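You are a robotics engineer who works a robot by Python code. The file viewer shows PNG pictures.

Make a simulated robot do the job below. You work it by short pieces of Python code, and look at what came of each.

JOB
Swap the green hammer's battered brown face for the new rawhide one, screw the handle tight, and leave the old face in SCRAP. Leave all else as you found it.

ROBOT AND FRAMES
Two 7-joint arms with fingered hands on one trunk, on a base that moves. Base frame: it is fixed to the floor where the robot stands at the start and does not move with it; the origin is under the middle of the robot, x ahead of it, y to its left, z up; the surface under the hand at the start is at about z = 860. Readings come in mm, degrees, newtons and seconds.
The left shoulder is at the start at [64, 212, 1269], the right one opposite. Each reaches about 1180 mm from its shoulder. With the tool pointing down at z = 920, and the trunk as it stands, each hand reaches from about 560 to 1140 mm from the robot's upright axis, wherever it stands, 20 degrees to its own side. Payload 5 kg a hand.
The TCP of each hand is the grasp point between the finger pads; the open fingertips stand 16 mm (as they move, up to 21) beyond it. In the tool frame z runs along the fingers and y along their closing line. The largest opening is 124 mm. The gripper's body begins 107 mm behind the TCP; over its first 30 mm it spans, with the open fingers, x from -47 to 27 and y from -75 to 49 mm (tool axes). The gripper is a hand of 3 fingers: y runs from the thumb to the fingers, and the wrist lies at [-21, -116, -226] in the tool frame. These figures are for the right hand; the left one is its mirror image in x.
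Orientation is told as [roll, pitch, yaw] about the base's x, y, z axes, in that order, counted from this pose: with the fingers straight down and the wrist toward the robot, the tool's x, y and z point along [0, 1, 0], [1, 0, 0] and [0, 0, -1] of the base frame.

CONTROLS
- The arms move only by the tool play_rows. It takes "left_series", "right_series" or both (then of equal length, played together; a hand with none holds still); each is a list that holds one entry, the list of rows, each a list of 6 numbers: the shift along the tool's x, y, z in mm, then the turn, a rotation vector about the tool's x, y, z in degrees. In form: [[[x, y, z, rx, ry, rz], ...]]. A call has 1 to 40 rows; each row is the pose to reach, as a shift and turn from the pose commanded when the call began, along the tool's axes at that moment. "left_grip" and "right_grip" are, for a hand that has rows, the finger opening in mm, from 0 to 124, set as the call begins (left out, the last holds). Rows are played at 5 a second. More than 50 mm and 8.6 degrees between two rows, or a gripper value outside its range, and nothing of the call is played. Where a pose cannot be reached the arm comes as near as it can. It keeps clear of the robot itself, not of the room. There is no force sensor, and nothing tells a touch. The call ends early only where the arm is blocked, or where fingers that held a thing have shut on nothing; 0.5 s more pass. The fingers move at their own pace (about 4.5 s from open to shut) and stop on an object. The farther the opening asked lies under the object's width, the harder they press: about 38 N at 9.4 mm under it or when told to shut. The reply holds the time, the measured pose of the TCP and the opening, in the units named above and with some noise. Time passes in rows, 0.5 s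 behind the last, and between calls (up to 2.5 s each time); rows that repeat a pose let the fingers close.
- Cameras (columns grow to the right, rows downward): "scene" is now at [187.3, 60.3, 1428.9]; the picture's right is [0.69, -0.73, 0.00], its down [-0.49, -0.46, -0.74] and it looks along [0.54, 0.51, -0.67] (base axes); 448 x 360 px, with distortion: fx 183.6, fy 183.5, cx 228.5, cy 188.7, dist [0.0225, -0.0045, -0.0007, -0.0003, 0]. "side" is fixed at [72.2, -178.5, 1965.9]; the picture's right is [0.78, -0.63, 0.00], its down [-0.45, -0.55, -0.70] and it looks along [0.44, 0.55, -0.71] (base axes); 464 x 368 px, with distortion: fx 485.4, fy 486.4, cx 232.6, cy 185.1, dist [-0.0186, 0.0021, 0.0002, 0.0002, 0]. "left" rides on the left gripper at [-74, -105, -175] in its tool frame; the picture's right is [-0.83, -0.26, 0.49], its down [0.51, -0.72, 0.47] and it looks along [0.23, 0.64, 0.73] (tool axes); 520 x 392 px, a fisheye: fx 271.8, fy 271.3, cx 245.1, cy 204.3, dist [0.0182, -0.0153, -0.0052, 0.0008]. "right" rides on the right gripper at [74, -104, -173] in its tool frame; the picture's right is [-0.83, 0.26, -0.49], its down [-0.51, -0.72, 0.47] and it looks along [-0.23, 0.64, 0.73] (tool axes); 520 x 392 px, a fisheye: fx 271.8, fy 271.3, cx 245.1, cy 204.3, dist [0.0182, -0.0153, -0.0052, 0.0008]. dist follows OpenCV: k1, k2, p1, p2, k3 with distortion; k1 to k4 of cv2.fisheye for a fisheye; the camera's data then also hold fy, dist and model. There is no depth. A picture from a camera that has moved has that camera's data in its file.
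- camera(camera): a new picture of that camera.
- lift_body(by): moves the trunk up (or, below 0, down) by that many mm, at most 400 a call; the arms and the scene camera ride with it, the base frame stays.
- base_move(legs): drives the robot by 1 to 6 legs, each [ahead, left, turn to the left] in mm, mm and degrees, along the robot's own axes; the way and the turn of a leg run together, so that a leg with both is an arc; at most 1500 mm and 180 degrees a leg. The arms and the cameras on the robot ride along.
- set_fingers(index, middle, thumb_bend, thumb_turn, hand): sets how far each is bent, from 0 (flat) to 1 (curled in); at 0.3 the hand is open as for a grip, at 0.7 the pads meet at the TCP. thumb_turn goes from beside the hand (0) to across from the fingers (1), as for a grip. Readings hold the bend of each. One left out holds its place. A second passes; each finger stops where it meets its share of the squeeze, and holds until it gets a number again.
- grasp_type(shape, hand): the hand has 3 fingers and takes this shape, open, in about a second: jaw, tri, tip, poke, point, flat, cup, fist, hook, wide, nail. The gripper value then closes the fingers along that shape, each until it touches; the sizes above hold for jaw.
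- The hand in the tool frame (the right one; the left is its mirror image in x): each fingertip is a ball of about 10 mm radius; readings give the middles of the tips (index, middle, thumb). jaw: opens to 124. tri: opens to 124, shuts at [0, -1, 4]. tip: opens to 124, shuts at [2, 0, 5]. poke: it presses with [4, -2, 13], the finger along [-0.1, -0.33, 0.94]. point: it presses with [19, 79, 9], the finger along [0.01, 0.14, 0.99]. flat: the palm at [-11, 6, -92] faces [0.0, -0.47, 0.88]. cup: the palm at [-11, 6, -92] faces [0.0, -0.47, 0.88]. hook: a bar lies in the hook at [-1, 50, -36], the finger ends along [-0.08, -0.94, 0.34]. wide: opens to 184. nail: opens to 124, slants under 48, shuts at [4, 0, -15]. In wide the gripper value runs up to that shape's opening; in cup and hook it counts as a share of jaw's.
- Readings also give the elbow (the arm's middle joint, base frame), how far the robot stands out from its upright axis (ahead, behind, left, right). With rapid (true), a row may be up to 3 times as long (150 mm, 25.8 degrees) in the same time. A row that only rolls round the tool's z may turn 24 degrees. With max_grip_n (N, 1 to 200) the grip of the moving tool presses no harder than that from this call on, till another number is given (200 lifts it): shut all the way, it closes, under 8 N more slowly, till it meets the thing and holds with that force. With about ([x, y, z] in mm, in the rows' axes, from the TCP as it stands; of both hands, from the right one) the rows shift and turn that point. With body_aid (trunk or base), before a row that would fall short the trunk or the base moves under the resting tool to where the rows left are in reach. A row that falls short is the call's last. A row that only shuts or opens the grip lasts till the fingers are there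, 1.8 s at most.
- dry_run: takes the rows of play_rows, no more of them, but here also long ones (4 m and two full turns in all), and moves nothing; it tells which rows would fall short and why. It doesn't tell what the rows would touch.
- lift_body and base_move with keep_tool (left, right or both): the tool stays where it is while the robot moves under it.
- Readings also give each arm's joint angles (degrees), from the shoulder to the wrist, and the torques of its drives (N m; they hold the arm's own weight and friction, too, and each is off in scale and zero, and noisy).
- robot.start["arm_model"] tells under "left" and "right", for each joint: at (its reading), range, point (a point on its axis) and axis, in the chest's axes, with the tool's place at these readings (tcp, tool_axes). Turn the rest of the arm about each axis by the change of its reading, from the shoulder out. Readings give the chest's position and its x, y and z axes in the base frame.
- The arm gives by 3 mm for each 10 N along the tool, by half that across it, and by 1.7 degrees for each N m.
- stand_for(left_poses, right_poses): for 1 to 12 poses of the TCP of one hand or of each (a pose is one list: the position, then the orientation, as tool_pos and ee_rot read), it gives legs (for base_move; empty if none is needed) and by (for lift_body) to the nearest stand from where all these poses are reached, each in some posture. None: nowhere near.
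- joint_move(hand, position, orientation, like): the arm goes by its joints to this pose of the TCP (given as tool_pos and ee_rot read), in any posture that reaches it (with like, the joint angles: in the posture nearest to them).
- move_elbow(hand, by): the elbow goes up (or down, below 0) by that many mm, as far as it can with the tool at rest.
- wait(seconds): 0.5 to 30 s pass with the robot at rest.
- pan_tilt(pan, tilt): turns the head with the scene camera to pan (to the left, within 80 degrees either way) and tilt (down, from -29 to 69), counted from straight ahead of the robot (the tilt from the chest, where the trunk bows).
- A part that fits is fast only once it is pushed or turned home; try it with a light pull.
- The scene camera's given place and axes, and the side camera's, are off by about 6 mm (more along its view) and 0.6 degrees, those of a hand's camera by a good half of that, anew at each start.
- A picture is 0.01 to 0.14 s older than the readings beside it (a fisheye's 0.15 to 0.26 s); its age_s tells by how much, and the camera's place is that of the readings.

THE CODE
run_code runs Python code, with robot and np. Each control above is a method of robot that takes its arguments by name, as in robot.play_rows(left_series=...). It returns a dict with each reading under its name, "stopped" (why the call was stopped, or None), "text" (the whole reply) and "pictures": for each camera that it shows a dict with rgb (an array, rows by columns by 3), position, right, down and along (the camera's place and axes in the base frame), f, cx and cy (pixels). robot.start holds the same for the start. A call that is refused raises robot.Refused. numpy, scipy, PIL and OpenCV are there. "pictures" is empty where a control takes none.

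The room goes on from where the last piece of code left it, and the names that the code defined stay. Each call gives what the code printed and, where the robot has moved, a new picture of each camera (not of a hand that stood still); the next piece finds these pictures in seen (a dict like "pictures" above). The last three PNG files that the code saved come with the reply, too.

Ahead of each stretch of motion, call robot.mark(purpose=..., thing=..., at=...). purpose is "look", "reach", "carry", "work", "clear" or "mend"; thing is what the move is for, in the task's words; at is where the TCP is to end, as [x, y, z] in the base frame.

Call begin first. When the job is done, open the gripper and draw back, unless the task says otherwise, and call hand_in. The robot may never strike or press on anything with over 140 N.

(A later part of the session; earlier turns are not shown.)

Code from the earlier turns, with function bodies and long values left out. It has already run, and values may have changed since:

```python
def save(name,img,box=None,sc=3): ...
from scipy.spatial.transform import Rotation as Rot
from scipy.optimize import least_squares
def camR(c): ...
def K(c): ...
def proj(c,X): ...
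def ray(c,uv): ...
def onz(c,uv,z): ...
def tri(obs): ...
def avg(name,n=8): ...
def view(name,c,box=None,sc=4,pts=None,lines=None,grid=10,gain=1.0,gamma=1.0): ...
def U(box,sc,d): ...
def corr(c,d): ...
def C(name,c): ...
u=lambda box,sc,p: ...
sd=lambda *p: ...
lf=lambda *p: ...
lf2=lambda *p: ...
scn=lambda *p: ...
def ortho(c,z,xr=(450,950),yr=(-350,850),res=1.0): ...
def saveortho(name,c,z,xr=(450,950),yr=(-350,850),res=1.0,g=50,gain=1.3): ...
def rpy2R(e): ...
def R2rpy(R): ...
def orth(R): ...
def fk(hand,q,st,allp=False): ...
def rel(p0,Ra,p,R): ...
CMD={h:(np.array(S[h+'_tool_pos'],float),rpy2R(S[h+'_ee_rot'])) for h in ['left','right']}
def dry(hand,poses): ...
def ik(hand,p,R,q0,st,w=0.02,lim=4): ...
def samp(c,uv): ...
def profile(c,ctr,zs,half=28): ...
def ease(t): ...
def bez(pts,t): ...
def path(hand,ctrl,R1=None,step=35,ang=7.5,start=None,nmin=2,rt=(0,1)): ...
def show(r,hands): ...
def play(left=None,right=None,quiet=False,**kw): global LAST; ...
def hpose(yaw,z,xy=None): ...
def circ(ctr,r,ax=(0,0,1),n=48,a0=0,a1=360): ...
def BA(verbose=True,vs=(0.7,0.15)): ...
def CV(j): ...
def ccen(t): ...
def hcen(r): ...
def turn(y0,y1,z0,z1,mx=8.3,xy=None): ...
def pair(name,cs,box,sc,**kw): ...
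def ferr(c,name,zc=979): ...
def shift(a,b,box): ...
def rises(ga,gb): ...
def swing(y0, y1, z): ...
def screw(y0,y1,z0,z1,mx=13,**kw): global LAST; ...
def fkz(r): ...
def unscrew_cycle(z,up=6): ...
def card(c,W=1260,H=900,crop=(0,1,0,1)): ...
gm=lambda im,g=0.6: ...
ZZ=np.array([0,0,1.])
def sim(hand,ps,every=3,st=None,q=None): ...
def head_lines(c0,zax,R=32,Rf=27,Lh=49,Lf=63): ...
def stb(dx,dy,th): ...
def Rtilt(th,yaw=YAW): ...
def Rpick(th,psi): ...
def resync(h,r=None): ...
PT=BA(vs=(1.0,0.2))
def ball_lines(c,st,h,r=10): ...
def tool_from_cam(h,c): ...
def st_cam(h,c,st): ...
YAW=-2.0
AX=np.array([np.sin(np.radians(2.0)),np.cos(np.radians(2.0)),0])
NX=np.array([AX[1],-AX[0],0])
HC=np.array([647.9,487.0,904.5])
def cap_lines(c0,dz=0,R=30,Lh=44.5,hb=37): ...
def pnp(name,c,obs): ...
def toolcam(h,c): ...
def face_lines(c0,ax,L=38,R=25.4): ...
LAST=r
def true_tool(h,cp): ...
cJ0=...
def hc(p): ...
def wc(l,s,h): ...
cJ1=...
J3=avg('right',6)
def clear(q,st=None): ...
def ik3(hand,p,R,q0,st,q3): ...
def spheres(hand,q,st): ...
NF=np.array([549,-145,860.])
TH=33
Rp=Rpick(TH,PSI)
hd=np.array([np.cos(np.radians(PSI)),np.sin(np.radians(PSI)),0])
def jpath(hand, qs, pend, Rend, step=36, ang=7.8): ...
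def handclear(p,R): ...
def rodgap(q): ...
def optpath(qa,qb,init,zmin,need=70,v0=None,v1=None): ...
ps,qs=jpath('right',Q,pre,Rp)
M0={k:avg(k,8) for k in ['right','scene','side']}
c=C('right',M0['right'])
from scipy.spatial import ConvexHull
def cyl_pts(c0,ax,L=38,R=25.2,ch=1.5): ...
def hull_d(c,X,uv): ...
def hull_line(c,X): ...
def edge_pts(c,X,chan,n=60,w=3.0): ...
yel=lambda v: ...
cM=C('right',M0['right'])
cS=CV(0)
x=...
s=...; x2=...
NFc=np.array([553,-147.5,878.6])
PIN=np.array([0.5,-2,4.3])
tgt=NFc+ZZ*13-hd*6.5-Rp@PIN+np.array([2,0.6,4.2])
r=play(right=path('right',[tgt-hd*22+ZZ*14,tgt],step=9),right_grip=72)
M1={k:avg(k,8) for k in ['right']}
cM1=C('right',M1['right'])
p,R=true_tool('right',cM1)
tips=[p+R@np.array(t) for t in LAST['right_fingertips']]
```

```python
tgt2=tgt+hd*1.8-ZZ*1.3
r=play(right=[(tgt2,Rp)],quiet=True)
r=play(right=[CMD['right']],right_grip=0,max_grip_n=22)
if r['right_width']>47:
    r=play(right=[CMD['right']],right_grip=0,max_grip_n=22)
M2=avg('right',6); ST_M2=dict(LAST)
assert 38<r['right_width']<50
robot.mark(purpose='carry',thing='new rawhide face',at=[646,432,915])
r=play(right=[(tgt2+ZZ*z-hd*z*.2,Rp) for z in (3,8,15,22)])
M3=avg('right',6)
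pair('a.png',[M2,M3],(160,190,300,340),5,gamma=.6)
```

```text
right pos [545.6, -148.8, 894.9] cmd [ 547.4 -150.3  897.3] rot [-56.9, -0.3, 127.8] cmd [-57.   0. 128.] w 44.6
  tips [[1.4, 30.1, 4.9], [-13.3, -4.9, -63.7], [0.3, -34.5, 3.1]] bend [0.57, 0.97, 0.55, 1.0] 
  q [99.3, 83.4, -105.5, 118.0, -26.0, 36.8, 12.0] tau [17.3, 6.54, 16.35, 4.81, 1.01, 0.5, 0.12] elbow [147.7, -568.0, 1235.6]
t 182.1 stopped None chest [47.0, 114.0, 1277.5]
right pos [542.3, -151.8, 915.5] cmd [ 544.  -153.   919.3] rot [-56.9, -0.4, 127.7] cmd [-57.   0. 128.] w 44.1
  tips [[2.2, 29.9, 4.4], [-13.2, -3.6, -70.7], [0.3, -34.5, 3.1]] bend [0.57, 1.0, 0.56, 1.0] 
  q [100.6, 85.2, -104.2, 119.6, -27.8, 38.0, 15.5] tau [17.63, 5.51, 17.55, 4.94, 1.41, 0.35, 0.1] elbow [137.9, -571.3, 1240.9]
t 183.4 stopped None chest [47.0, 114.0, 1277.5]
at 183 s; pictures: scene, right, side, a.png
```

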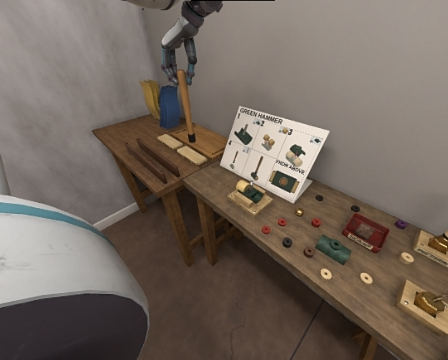

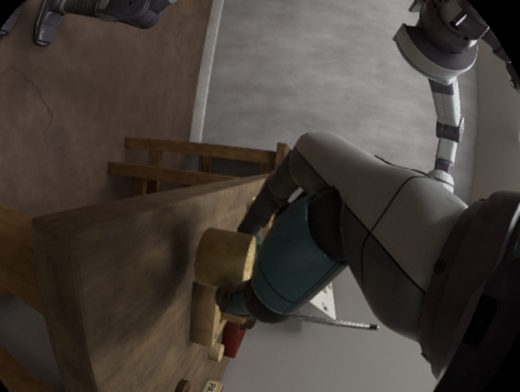

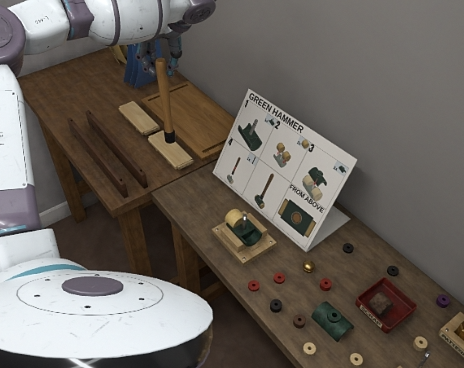

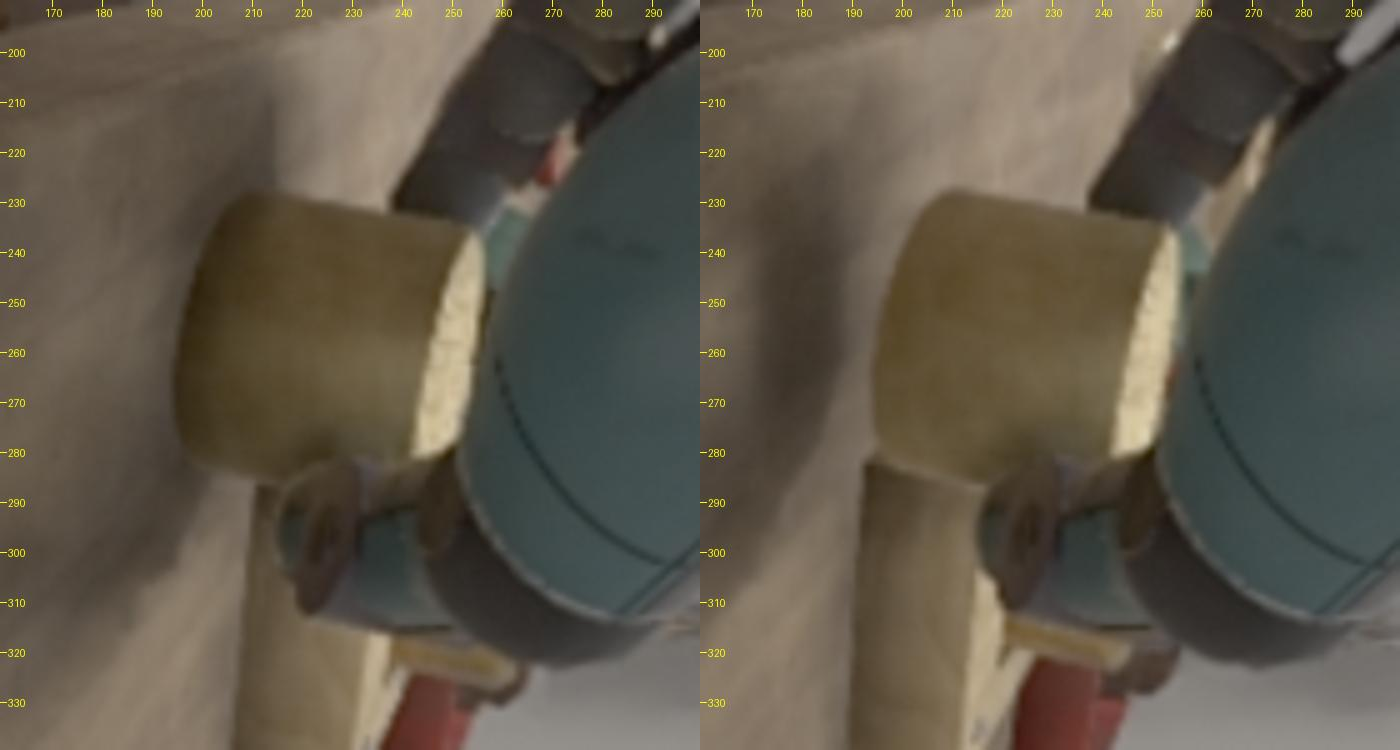

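```python
Rf=Rtilt(TH,YAW)
hov=wc(2,60,50)+np.array([0,-1,0]); print(hov)
qa=np.array(LAST['right_joint angles'])
qb,e=ik3('right',hov,Rf,np.array([97,9,-93,102,29,-69,115.]),LAST,-93); print(qb,e)
qm1,_=ik3('right',np.array([505,-150,985.]),Rpick(38,30),qa,LAST,-100)
qm2,_=ik3('right',np.array([520,150,1030.]),rpy2R([10,-25,45]),(qa+qb)/2,LAST,-95)
qm3,_=ik3('right',np.array([630,400,1010.]),rpy2R([30,-3,3]),qb,LAST,-93)
pa=CMD['right'][0]
Q=optpath(qa,qb,[qm1,qm2,qm3],lambda p,t:min(pa[2]+0.8*np.linalg.norm(p[:2]-pa[:2])-4,975,hov[2]+0.4*np.linalg.norm(p[:2]-hov[:2])-2),need=68)
ps,qs=jpath('right',Q,hov,Rf,step=36,ang=7.3)
for (p,R),q in zip(ps,qs): print(p.round(0),R2rpy(R).round(0),q.round(0),clear(q)[0],handclear(p,R))
print(dry('right',ps)['text'])
```

```text
[647.8  425.97 954.5 ]
[100.94  10.92 -93.   104.94  31.08 -67.38 118.04] 3.4007344896268053e-13
[ 542. -148.  925.] [-56.  -2. 126.] [ 101.   85. -104.  121.  -27.   37.   18.] 145.0 73
[ 538. -138.  935.] [-55.  -5. 123.] [ 101.   86. -104.  122.  -26.   35.   22.] 141.0 71
[ 533. -119.  951.] [-52. -11. 119.] [ 103.   86. -104.  125.  -24.   32.   28.] 133.0 68
[529. -97. 965.] [-49. -17. 115.] [ 104.   85. -105.  127.  -21.   29.   34.] 124.0 66
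[528. -70. 978.] [-45. -22. 111.] [ 105.   83. -106.  128.  -18.   26.   40.] 113.0 68
[530. -40. 989.] [-40. -27. 107.] [ 106.   81. -106.  130.  -14.   22.   45.] 101.0 70
[535.  -6. 997.] [-34. -32. 102.] [ 108.   77. -107.  130.  -10.   18.   49.] 90.0 76
[ 543.   28. 1003.] [-27. -35.  96.] [ 109.   72. -108.  130.   -6.   13.   54.] 75.0 84
[ 552.   63. 1005.] [-20. -37.  89.] [ 110.   67. -108.  130.   -2.    8.   58.] 68.0 94
[ 562.   97. 1005.] [-13. -37.  82.] [ 110.   62. -108.  129.    1.    2.   62.] 72.0 112
[ 572.  131. 1004.] [ -6. -36.  74.] [ 111.   57. -108.  128.    5.   -5.   66.] 73.0 137
[ 582.  165. 1001.] [  1. -34.  66.] [ 111.   52. -107.  128.    8.  -12.   71.] 78.0 166
[590. 197. 998.] [  6. -32.  58.] [ 111.   47. -106.  126.   11.  -19.   76.] 89.0 196
[598. 227. 994.] [ 11. -29.  50.] [ 110.   43. -105.  125.   14.  -26.   81.] 76.0 226
[605. 254. 991.] [ 15. -26.  43.] [ 110.   38. -104.  124.   17.  -33.   86.] 69.0 256
[611. 280. 988.] [ 19. -23.  35.] [ 109.   34. -102.  123.   19.  -39.   91.] 68.0 284
[617. 304. 985.] [ 22. -20.  29.] [ 108.   30. -101.  121.   21.  -45.   96.] 70.0 312
[622. 328. 982.] [ 25. -16.  22.] [107.  26. -99. 119.  23. -51. 101.] 77.0 332
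[628. 351. 979.] [ 27. -13.  15.] [106.  23. -98. 116.  25. -56. 106.] 87.0 350
[634. 374. 973.] [30. -9.  9.] [104.  19. -96. 113.  27. -61. 110.] 75.0 368
[640. 398. 966.] [31. -5.  3.] [103.  15. -94. 110.  29. -65. 114.] 71.0 387
[645. 416. 959.] [33. -2. -0.] [102.  12. -93. 107.  30. -67. 117.] 60.0 401
[648. 426. 954.] [33.  0. -2.] [101.  11. -93. 105.  31. -67. 118.] 56.0 409
every row is in reach
right fingertips at the last pose, as now bent (base frame): [[679.0, 430.0, 949.0], [643.0, 378.0, 1005.0], [615.0, 430.0, 950.0]]
at 183 s; pictures: scene, side
```

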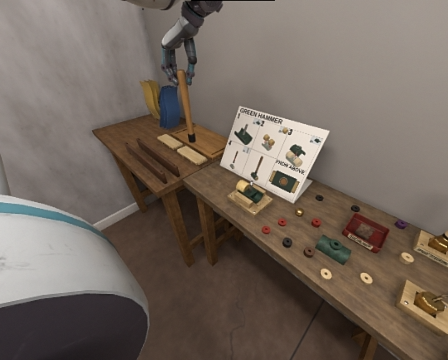

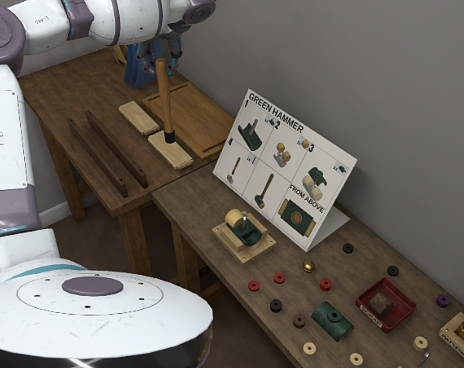

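```python
mins=[]
for q3 in (-80,-90,-100,-115):
    m=min(clear(ik3('right',p,R,q,LAST,q3)[0])[0] for (p,R),q in zip(ps,qs)); mins.append(m)
print(mins); assert min(mins)>35
r=play(right=ps); print(clear(r['right_joint angles']))
N0={k:avg(k,8) for k in ['right','scene','side']}
view('a.png',N0['right'],(130,150,330,350),6,gamma=.6)
pair('b.png',[M3,N0['right']],(160,190,300,340),5,gamma=.6)
view('c.png',N0['scene'],(220,160,290,220),14,gamma=.7)
```

```text
[np.float64(57.0), np.float64(50.0), np.float64(66.0), np.float64(67.0)]
right pos [648.4, 425.2, 951.2] cmd [647.8 426.  954.5] rot [33.1, 0.3, -2.4] cmd [33.  0. -2.] w 43.8
  tips [[2.2, 29.9, 4.4], [-13.2, -3.6, -70.7], [1.6, -33.2, 3.0]] bend [0.57, 1.0, 0.56, 1.0] 
  q [97.8, 11.0, -90.1, 104.7, 29.9, -68.9, 115.6] tau [40.92, -4.85, 22.57, 4.51, -1.55, 0.68, 0.05] elbow [523.5, -152.7, 1132.4]
t 188.4 stopped None chest [47.1, 114.0, 1277.5]
[ 49. 254.]
at 188 s; pictures: scene, right, side, a.png, b.png, c.png
```

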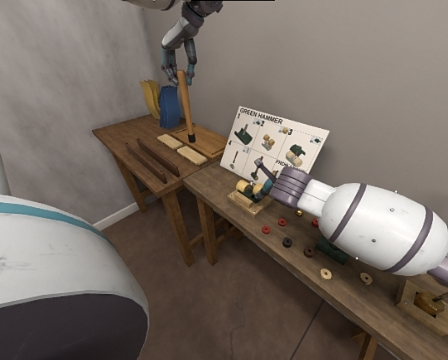

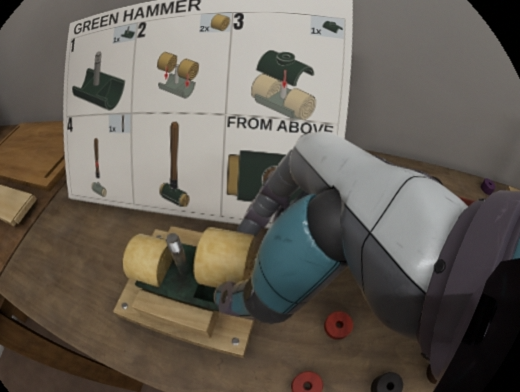

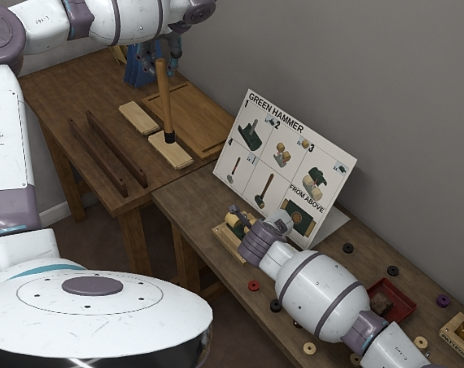

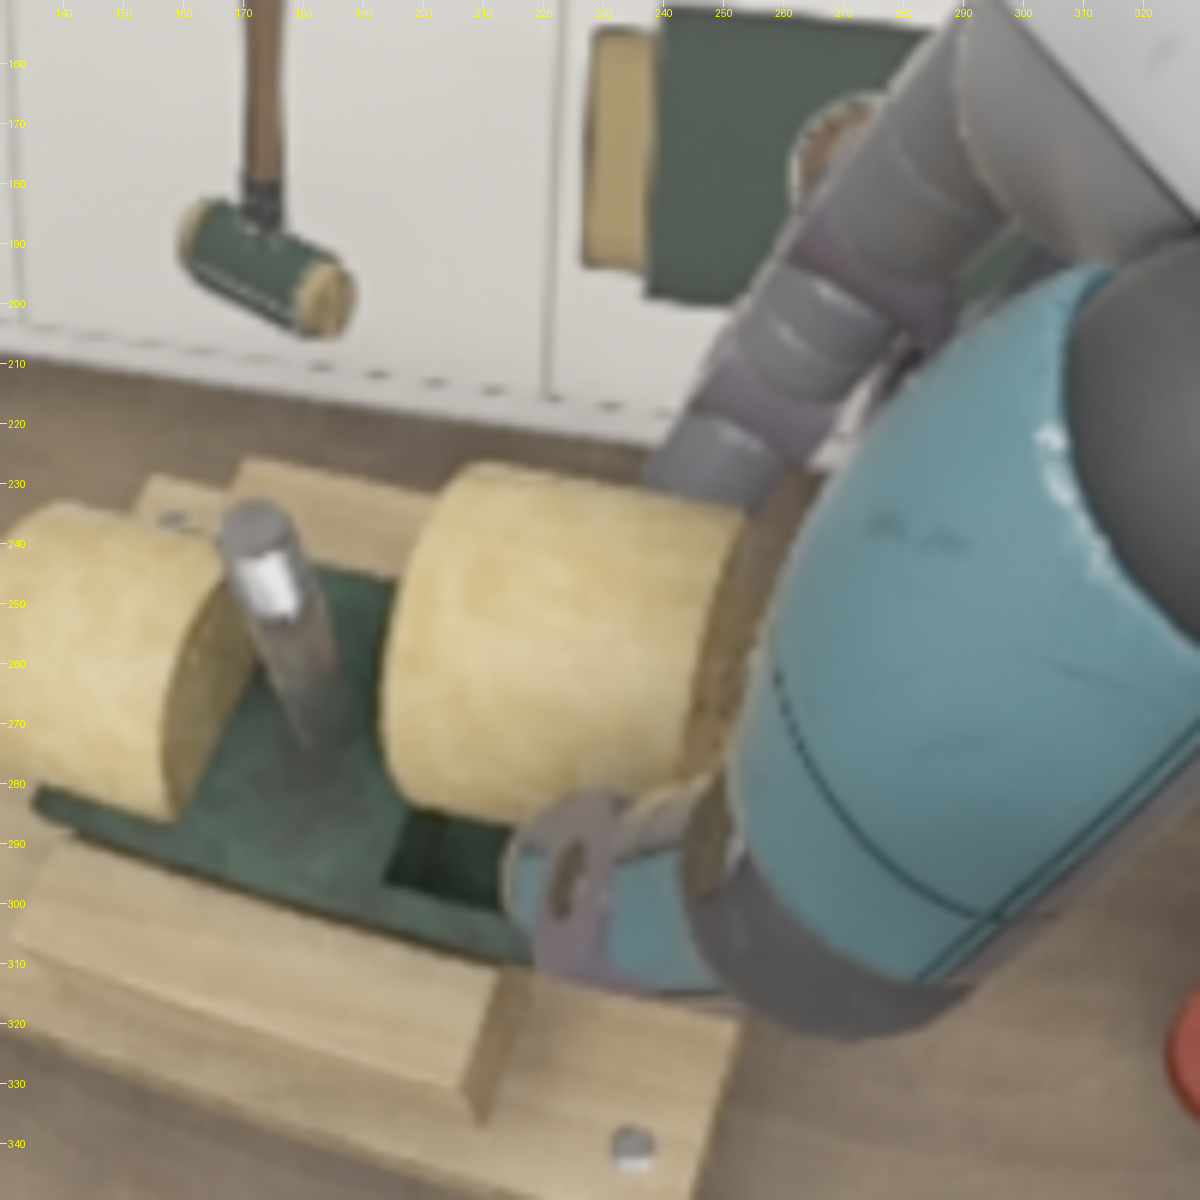

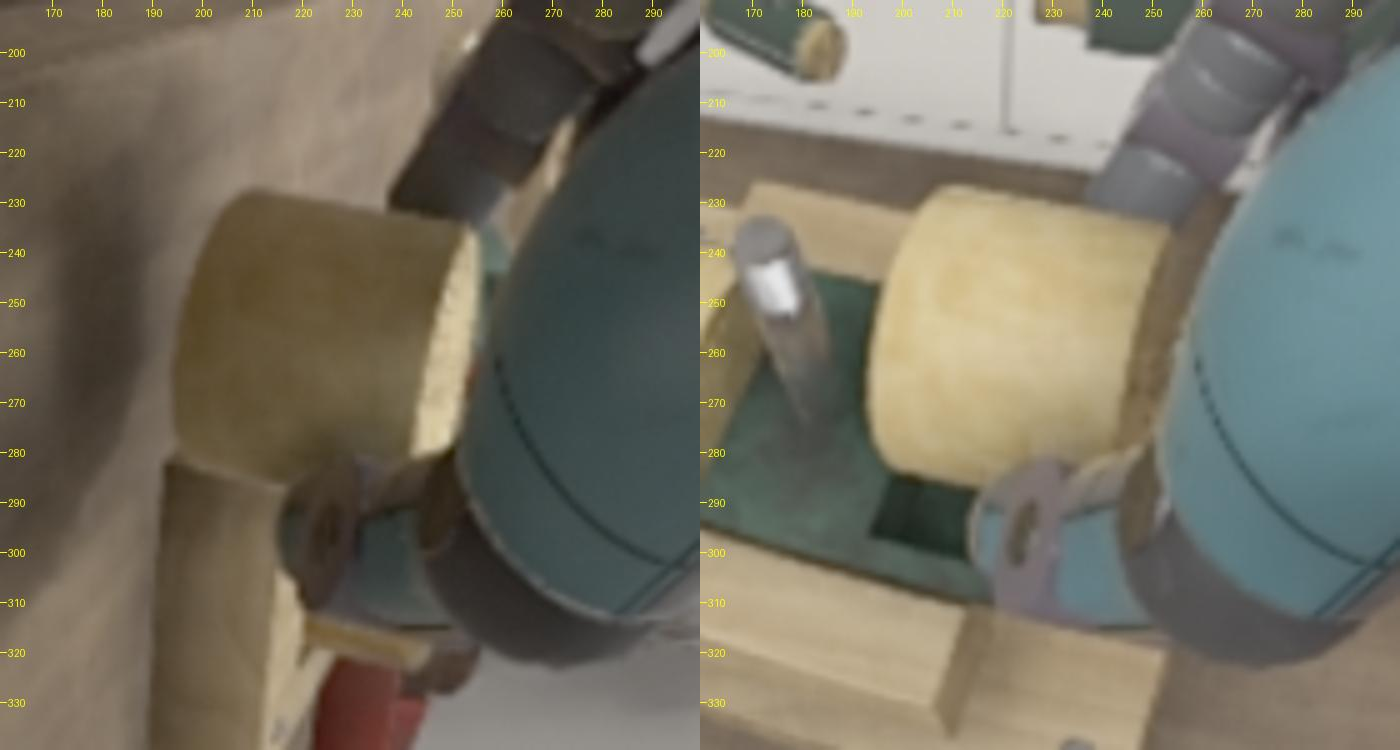

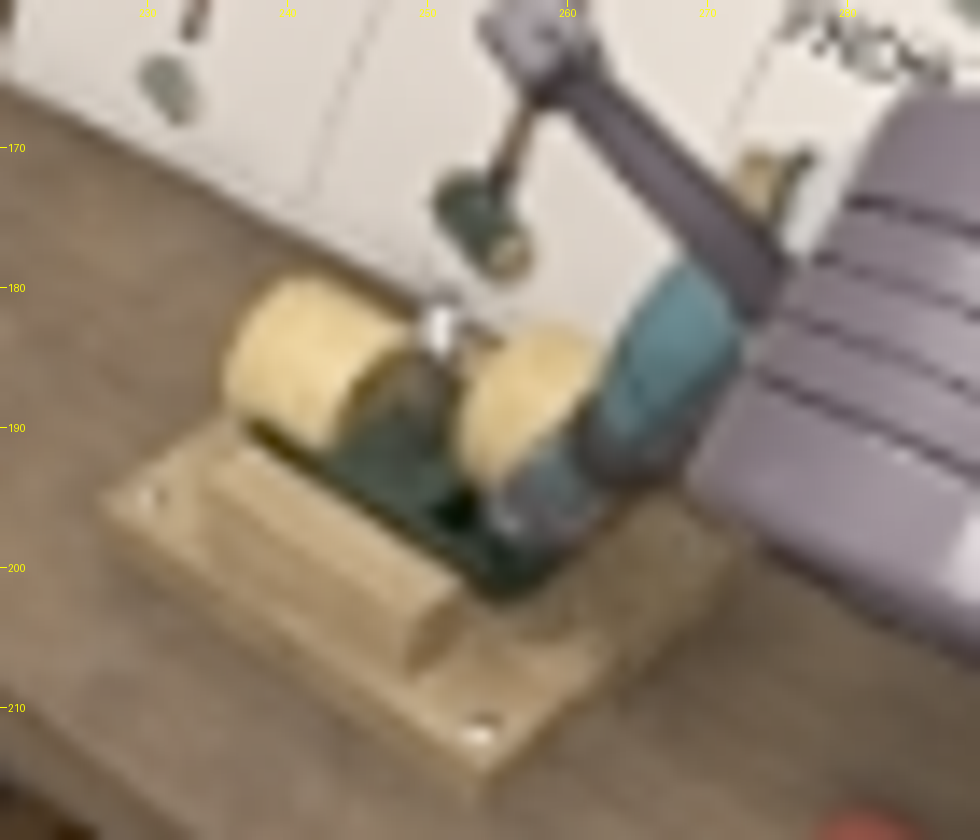

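```python
view('a.png',N0['right'],(105,215,265,365),7,gamma=.6)
```

```text
at 188 s; pictures: a.png
```

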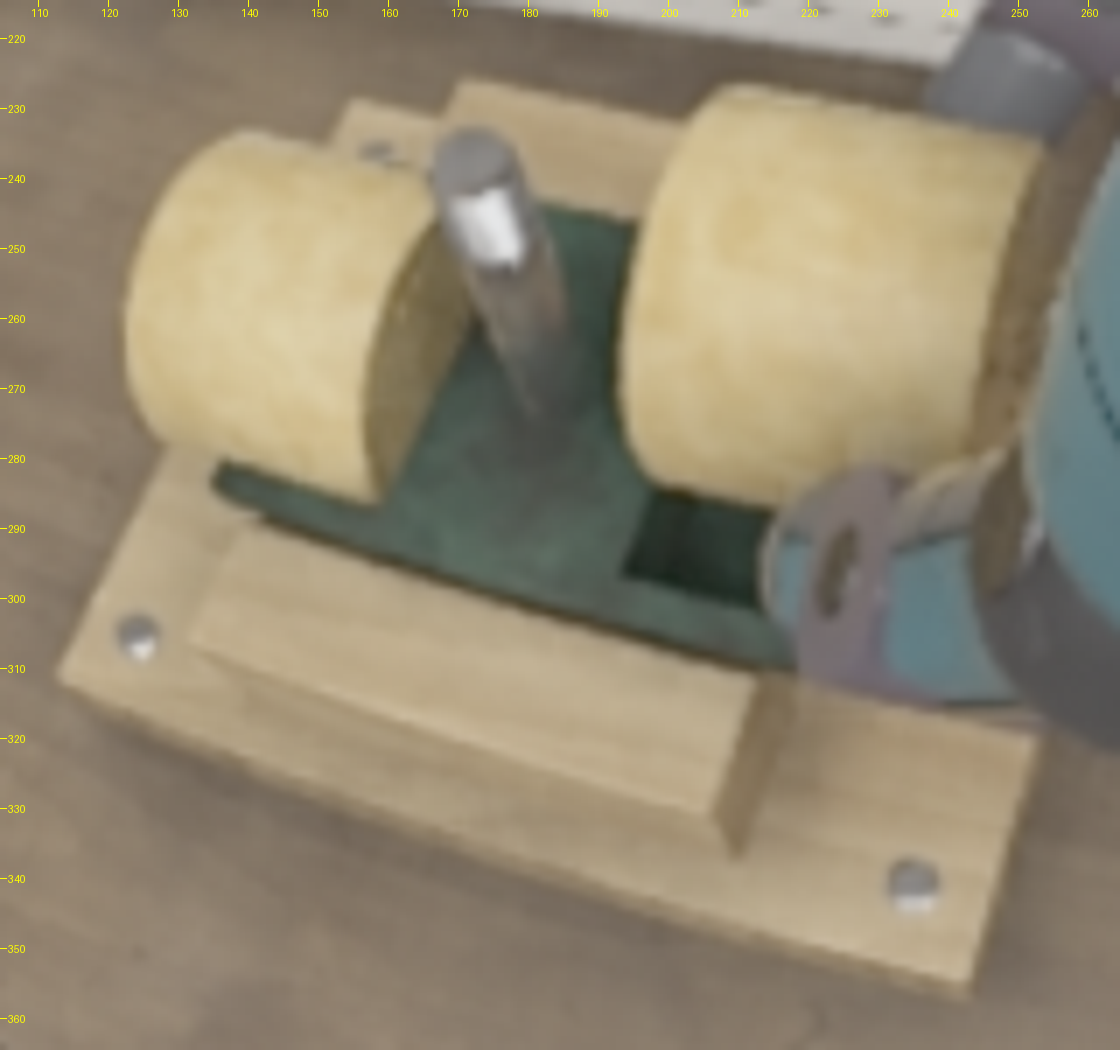

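```python
bx=(105,215)
cN=pnp('right',N0['right'],U(bx,7,dict(sNL=(138,636),sNR=(913,884),pNL=(56,677),pNR=(968,984),pFL=(352,98),kNL=(187,645),kNR=(712,816),kFL=(460,77))))
p,R=true_tool('right',cN); print('tcp',hc(p),R2rpy(R),'cmd-true',CMD['right'][0]-p)
print('tips',[hc(p+R@np.array(t)) for t in LAST['right_fingertips']])
print('pocket corner',hc(onz(cN,u(bx,7,(621,575)),904.5)),'left pocket corner',hc(onz(cN,u(bx,7,(380,506)),904.5)),'rim L',hc(onz(cN,u(bx,7,(209,486)),904.5)))
X,e=tri([(cN,u(bx,7,(474,161))),(cJ0,u((60,180),6,(722,276))),(cJ1,u((60,140),5,(763,282)))]); print('stud top',hc(X),e)
X,e=tri([(cN,u(bx,7,(380,506))),(cJ0,u((60,180),6,(450,497))),(cJ1,u((60,140),5,(452,531)))]); print('left pocket corner',hc(X),e)
eL=[u(bx,7,q) for q in ((125,320),(133,400),(160,440),(137,250),(170,190),(215,145),(300,140),(380,165))]
eH=[u(bx,7,q) for q in ((618,350),(625,440),(650,482),(630,255),(660,165),(705,105),(800,92),(880,103),(990,130),(740,501))]
def fitcyl(c,e,x0,ax,R=24,sig=4,extra=None):
    s=least_squares(lambda x:np.r_[hull_d(c,cyl_pts(x,ax,R=R,ch=1),e)/.4,(x-x0)/sig],x0,diff_step=1e-4); return s.x,s.fun[:-3]*.4
xl,res=fitcyl(cN,eL,HC+AX*38,AX); print('left face',hc(xl),res)
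# expected from the pick
pk,Rk=true_tool('right',C('right',M2)); fc_t=Rk.T@(NFc+ZZ*.7-pk); print('face in tool',fc_t,'->',hc(p+R@fc_t))
xh,res=fitcyl(cN,eH,p+R@fc_t,AX,sig=2); print('held face',hc(xh),res)
view('a.png',cN,(105,215,265,365),7,gamma=.6,lines=face_lines(xl,AX,R=24)+face_lines(xh,AX,R=24)+[np.array([wc(a,b,0) for a,b in ((-24,45),(-24,19.5),(24,19.5),(24,45))])])
```

```text
pnp [ 3.77 -0.4  -0.43 -0.27  0.15 -0.21] rms 0.3213841887600436
tcp [ 3.28 63.18 50.22] [32.85  0.41 -2.31] cmd-true [-1.17  2.23 -0.22]
tips [array([33.19, 59.11, 47.5 ]), array([ -0.21, 112.61, 102.48]), array([-29.91,  60.03,  48.81])]
pocket corner [-23.52  18.     0.  ] left pocket corner [-23.76 -19.36   0.  ] rim L [-29.02 -46.22   0.  ]
stud top [ 2.63  0.44 56.14] [array([-0.1,  0.6]), array([ 0.4, -0.6]), array([-0.,  0.])]
left pocket corner [-25.13 -17.7    3.21] [array([-0. ,  0.3]), array([-0.1, -0.3]), array([0.3, 0. ])]
left face [ -2.41 -35.61   9.97] [-0.07  0.32  0.49  0.17 -0.35 -0.31  0.85  0.13]
face in tool [ 7.72 -1.87 15.88] -> [ 1.43 48.08 41.08]
held face [-1.43 48.42 48.37] [-0.11 -0.08  0.79  0.32  0.3  -0.63  0.32  0.95  0.14  0.39]
at 188 s; pictures: a.png
```

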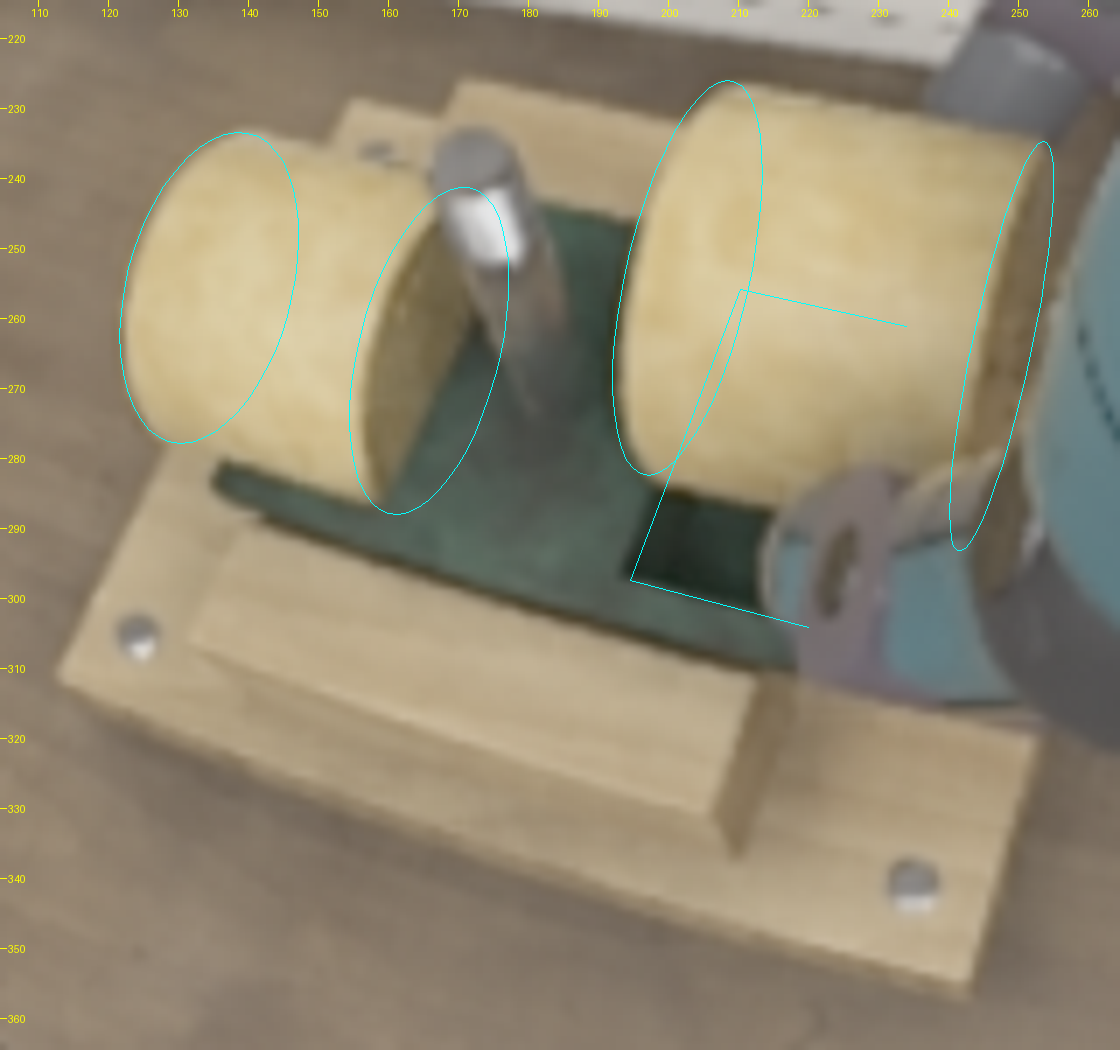

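```python
p0=CMD['right'][0]; Rf=rpy2R([33.1,0,-1.8])
p1=p0+AX*8.5-NX*.7-ZZ*30
r=play(right=path('right',[p0+AX*8.5-NX*.7-ZZ*8,p1],Rf,step=8))
N1={k:avg(k,8) for k in ['right','scene']}
view('a.png',N1['right'],(105,195,275,355),7,gamma=.6)
view('b.png',N1['scene'],(220,160,290,220),14,gamma=.7)
```

```text
right pos [648.5, 432.8, 926.3] cmd [647.4 434.5 924.5] rot [33.4, 0.0, -2.4] cmd [33.1 -0.  -1.8] w 44.3
  tips [[1.7, 29.2, 5.4], [-13.2, -3.6, -70.7], [-0.2, -33.8, 3.2]] bend [0.57, 1.0, 0.56, 1.0] 
  q [95.7, 10.1, -91.2, 102.7, 27.2, -67.2, 116.0] tau [36.94, -8.38, 17.07, 5.36, -0.83, 1.22, 0.04] elbow [516.3, -148.6, 1118.2]
t 190.1 stopped None chest [46.0, 113.2, 1278.7]
at 190 s; pictures: scene, right, side, a.png, b.png
```

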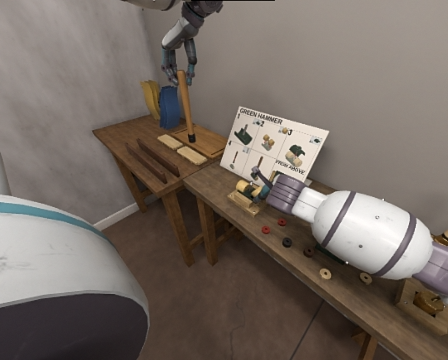

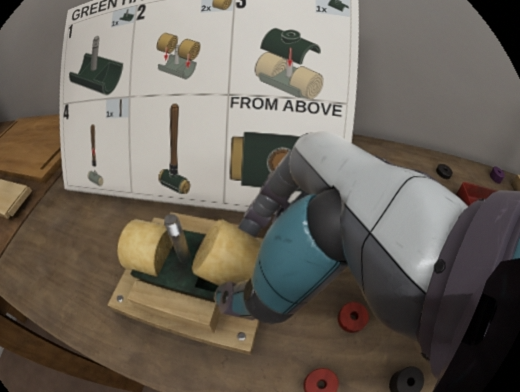

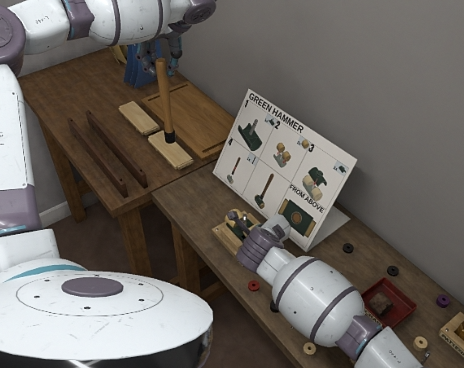

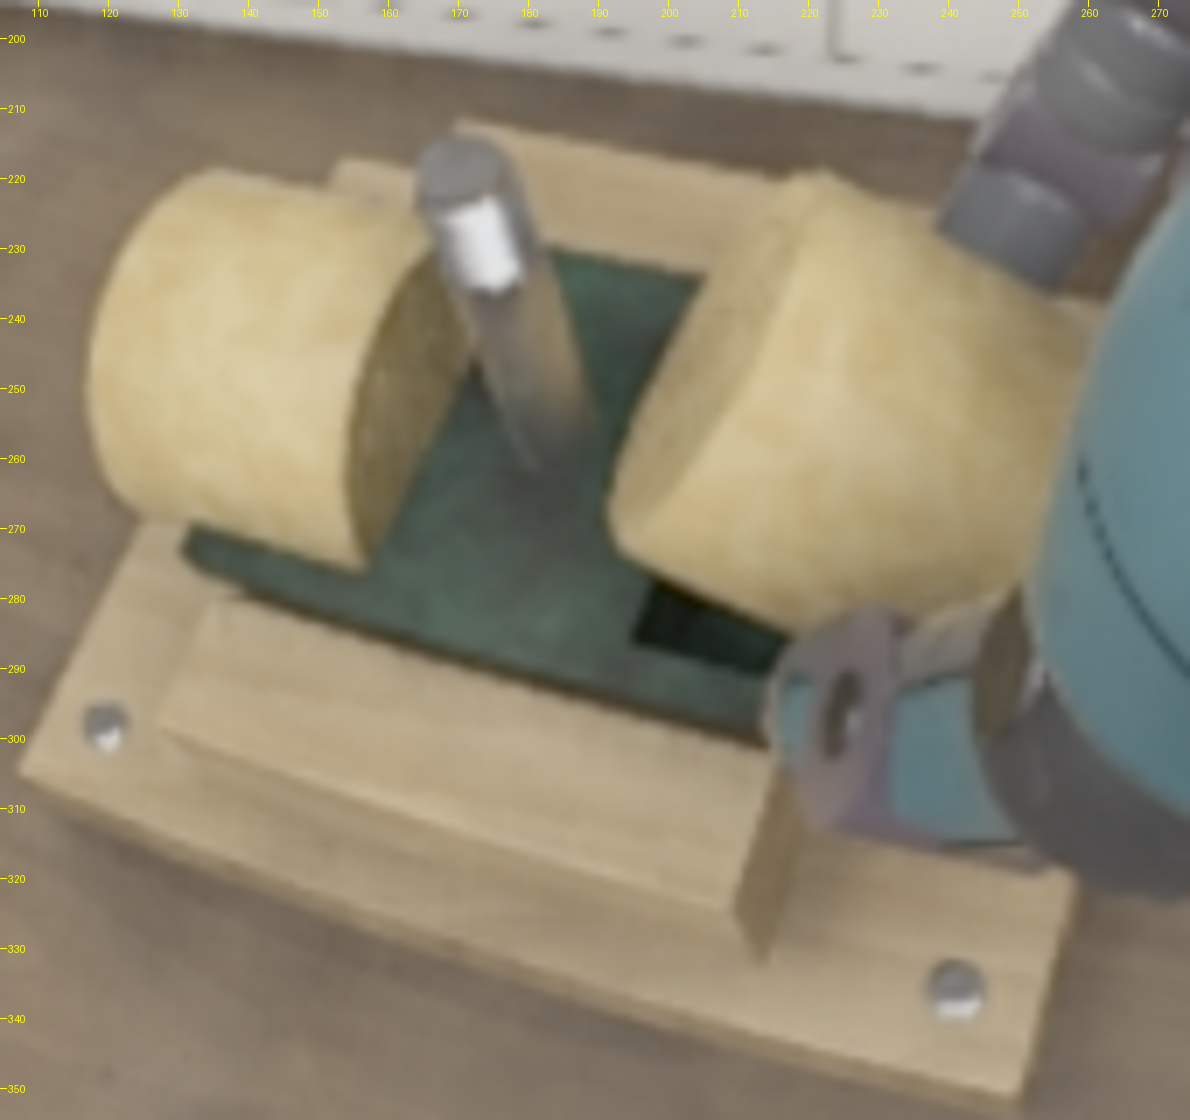

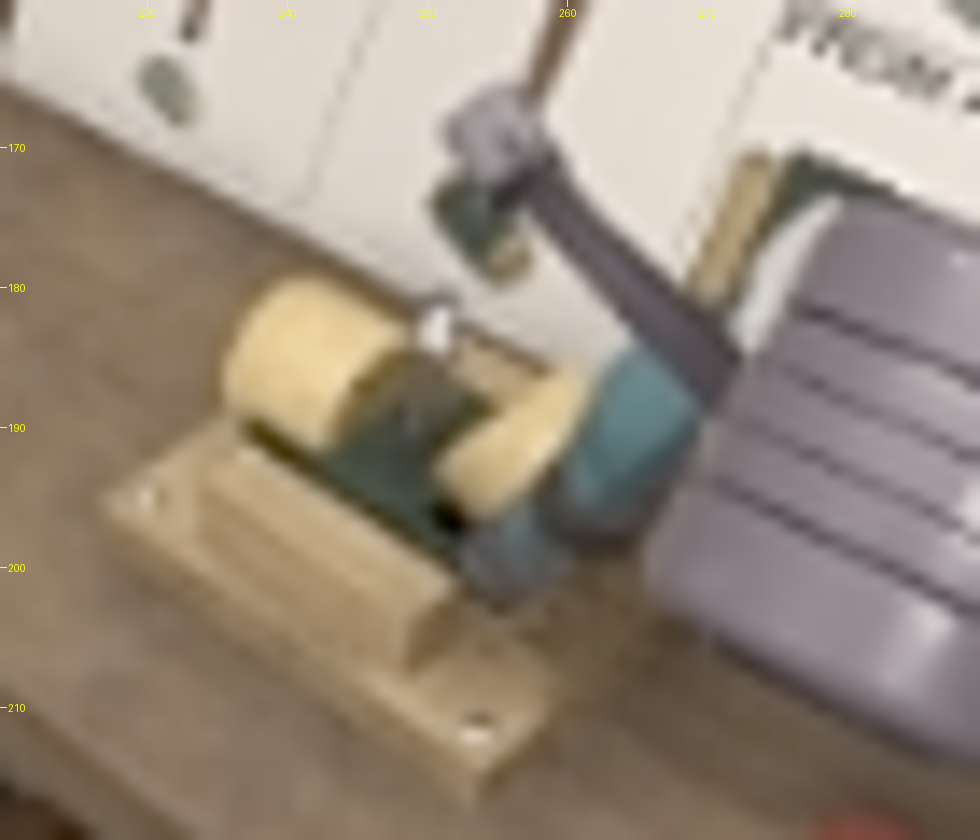

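```python
bx=(105,195)
cN1=pnp('right',N1['right'],U(bx,7,dict(sNL=(106,726),sNR=(954,989),pNL=(18,768),pNR=(1018,1096),pFL=(342,157),kNL=(158,727),kNR=(732,912),kFL=(459,117))))
p,R=true_tool('right',cN1); print('tcp',hc(p),R2rpy(R),'cmd-true',CMD['right'][0]-p)
tips=[p+R@np.array(t) for t in LAST['right_fingertips']]; print('tips',[hc(t) for t in tips])
print('pocket corner',hc(onz(cN1,u(bx,7,(631,643)),904.5)),'left pocket corner',hc(onz(cN1,u(bx,7,(364,574)),904.5)),'rim L',hc(onz(cN1,u(bx,7,(177,551)),904.5)),'stud',hc(onz(cN1,u(bx,7,(460,172)),960.6)))
eH=[u(bx,7,q) for q in ((607,510),(620,553),(700,595),(770,627),(625,435),(665,345),(705,280),(755,212),(815,170),(880,198),(980,252),(1090,315))]
eI=[u(bx,7,q) for q in ((800,250),(765,330),(720,410),(670,485))]
pin=(tips[0]+tips[2])/2
def axv(a,b): return Rot.from_rotvec(ZZ*np.radians(b)).apply(Rot.from_rotvec(NX*np.radians(a)).apply(AX))
def curve_d(c,X,uv):
    P_=proj(c,X); return np.array([np.linalg.norm(P_-np.array(q),axis=1).min() for q in uv])
def f(x):
    ax=axv(x[3],x[4]); d=x[:3]-pin
    return np.r_[hull_d(cN1,cyl_pts(x[:3],ax,R=25,ch=1),eH)/.4,curve_d(cN1,circ(x[:3]+ax*18.7,24.6,ax,n=2000),eI)/.5,(d@NX)/1,(np.linalg.norm(d)-13.5)/1.5]
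s=least_squares(f,np.r_[pin+AX*13,35,0.1],diff_step=1e-4); x=s.x; ax=axv(x[3],x[4]); print(hc(x[:3]),x[3:],s.fun)
dn=np.cross(ax,NX); dn*=-np.sign(dn[2])
print('inner low corner',hc(x[:3]+ax*19+dn*25),'outer low corner',hc(x[:3]-ax*19+dn*25),'pinch in face',(pin-x[:3])@ax,(pin-x[:3])@-dn)
view('a.png',cN1,(105,195,275,355),7,gamma=.6,lines=face_lines(x[:3],ax,R=25)+[np.array([wc(a,b,0) for a,b in ((-24,45),(-24,18.5),(24,18.5),(24,45))])])
```

```text
pnp [ 1.83  0.4  -0.33 -0.49  0.19 -0.1 ] rms 0.4677414127809471
tcp [ 2.75 56.33 23.29] [33.16  0.39 -2.42] cmd-true [-1.28  3.87 -3.29]
tips [array([31.95, 52.16, 19.49]), array([ -0.86, 106.02,  75.28]), array([-31.06,  54.5 ,  20.73])]
pocket corner [-23.28  17.8    0.  ] left pocket corner [-24.01 -19.74   0.  ] rim L [-28.83 -47.07   0.  ] stud [ 2.99 -0.92 56.1 ]
[ 0.31 41.2  23.74] [32.32 -1.  ] [-1.25 -0.18  0.6  -0.24  0.64  1.4   0.5  -0.46 -2.44 -0.12  0.75  1.07  0.07  0.03  0.49  0.74 -0.14 -0.56]
inner low corner [ 0.59 11.78 12.78] outer low corner [ 0.03 43.89 -7.54] pinch in face -12.190705435447935 3.4167944540530937
at 190 s; pictures: a.png
```

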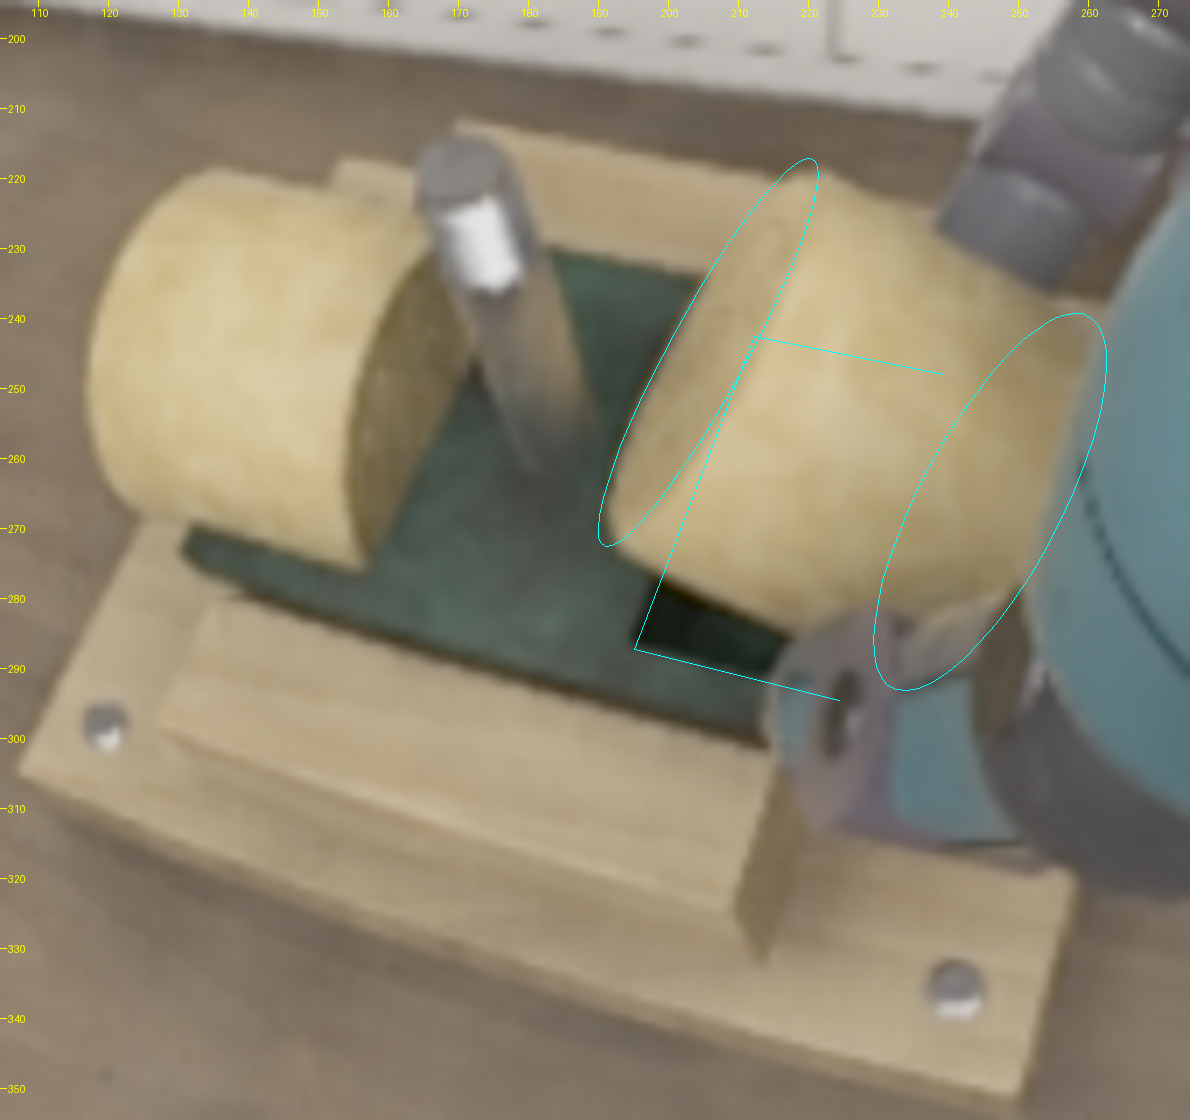

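```python
robot.mark(purpose='mend',thing='new rawhide face',at=[647,423,945])
Rg=rpy2R([1.0,0,-1.8])
p0=CMD['right'][0]
pt=np.array([647.0,422.5,946.0])
ps=path('right',[p0+[0,-8,20],pt],Rg,step=7,ang=5.5,rt=(0.12,1))
for p,R in ps:
    pin=hc(p+R@PIN+[0.5,-1.5,-3]); ph=np.radians(R2rpy(R)[0]-1)
    print(pin.round(1),round(np.degrees(ph)),'gap',round((pin[1]-18)*np.sin(ph)+(pin[2]-2.5)*np.cos(ph)-31.5,1),'corner s',round(pin[1]-31*np.cos(ph)-31.5*np.sin(ph),1))
r=play(right=ps)
N2={k:avg(k,8) for k in ['right','scene']}
view('a.png',N2['right'],(60,160,280,350),5.5,gamma=.6)
pair('b.png',[J3,N2['right']],(150,170,290,340),5,gamma=.55)
view('c.png',N2['scene'],(220,160,290,220),14,gamma=.7)
```

```text
[-0.1 52.2 16.2] 32 gap -1.7 corner s 9.2
[-0.  53.8 19.7] 30 gap 1.5 corner s 11.1
[-0.  55.9 23.4] 26 gap 3.9 corner s 14.2
[ 0.  58.  26.9] 21 gap 5.6 corner s 17.8
[ 0.  60.1 29.8] 16 gap 6.2 corner s 21.8
[ 0. 62. 32.] 11 gap 5.5 corner s 25.7
[-0.  63.5 33.3] 6 gap 3.9 corner s 29.4
[-0.1 64.7 34. ] 2 gap 1.9 corner s 32.4
[-0.1 65.4 34.2] 0 gap 0.2 corner s 34.4
right pos [648.5, 423.2, 945.4] cmd [647.  422.5 946. ] rot [1.1, -0.1, -2.2] cmd [ 1.   0.  -1.8] w 43.8
  tips [[1.3, 29.7, 5.1], [-13.2, -3.6, -70.7], [0.8, -33.8, 3.3]] bend [0.57, 1.0, 0.56, 1.0] 
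  q [106.7, -2.6, -94.2, 92.2, 45.2, -90.8, 98.8] tau [40.69, -5.62, 18.93, 1.67, -1.37, 0.15, 0.13] elbow [534.6, -38.6, 1201.8]
t 192.4 stopped None chest [45.9, 115.1, 1277.4]
at 192 s; pictures: scene, right, side, a.png, b.png, c.png
```

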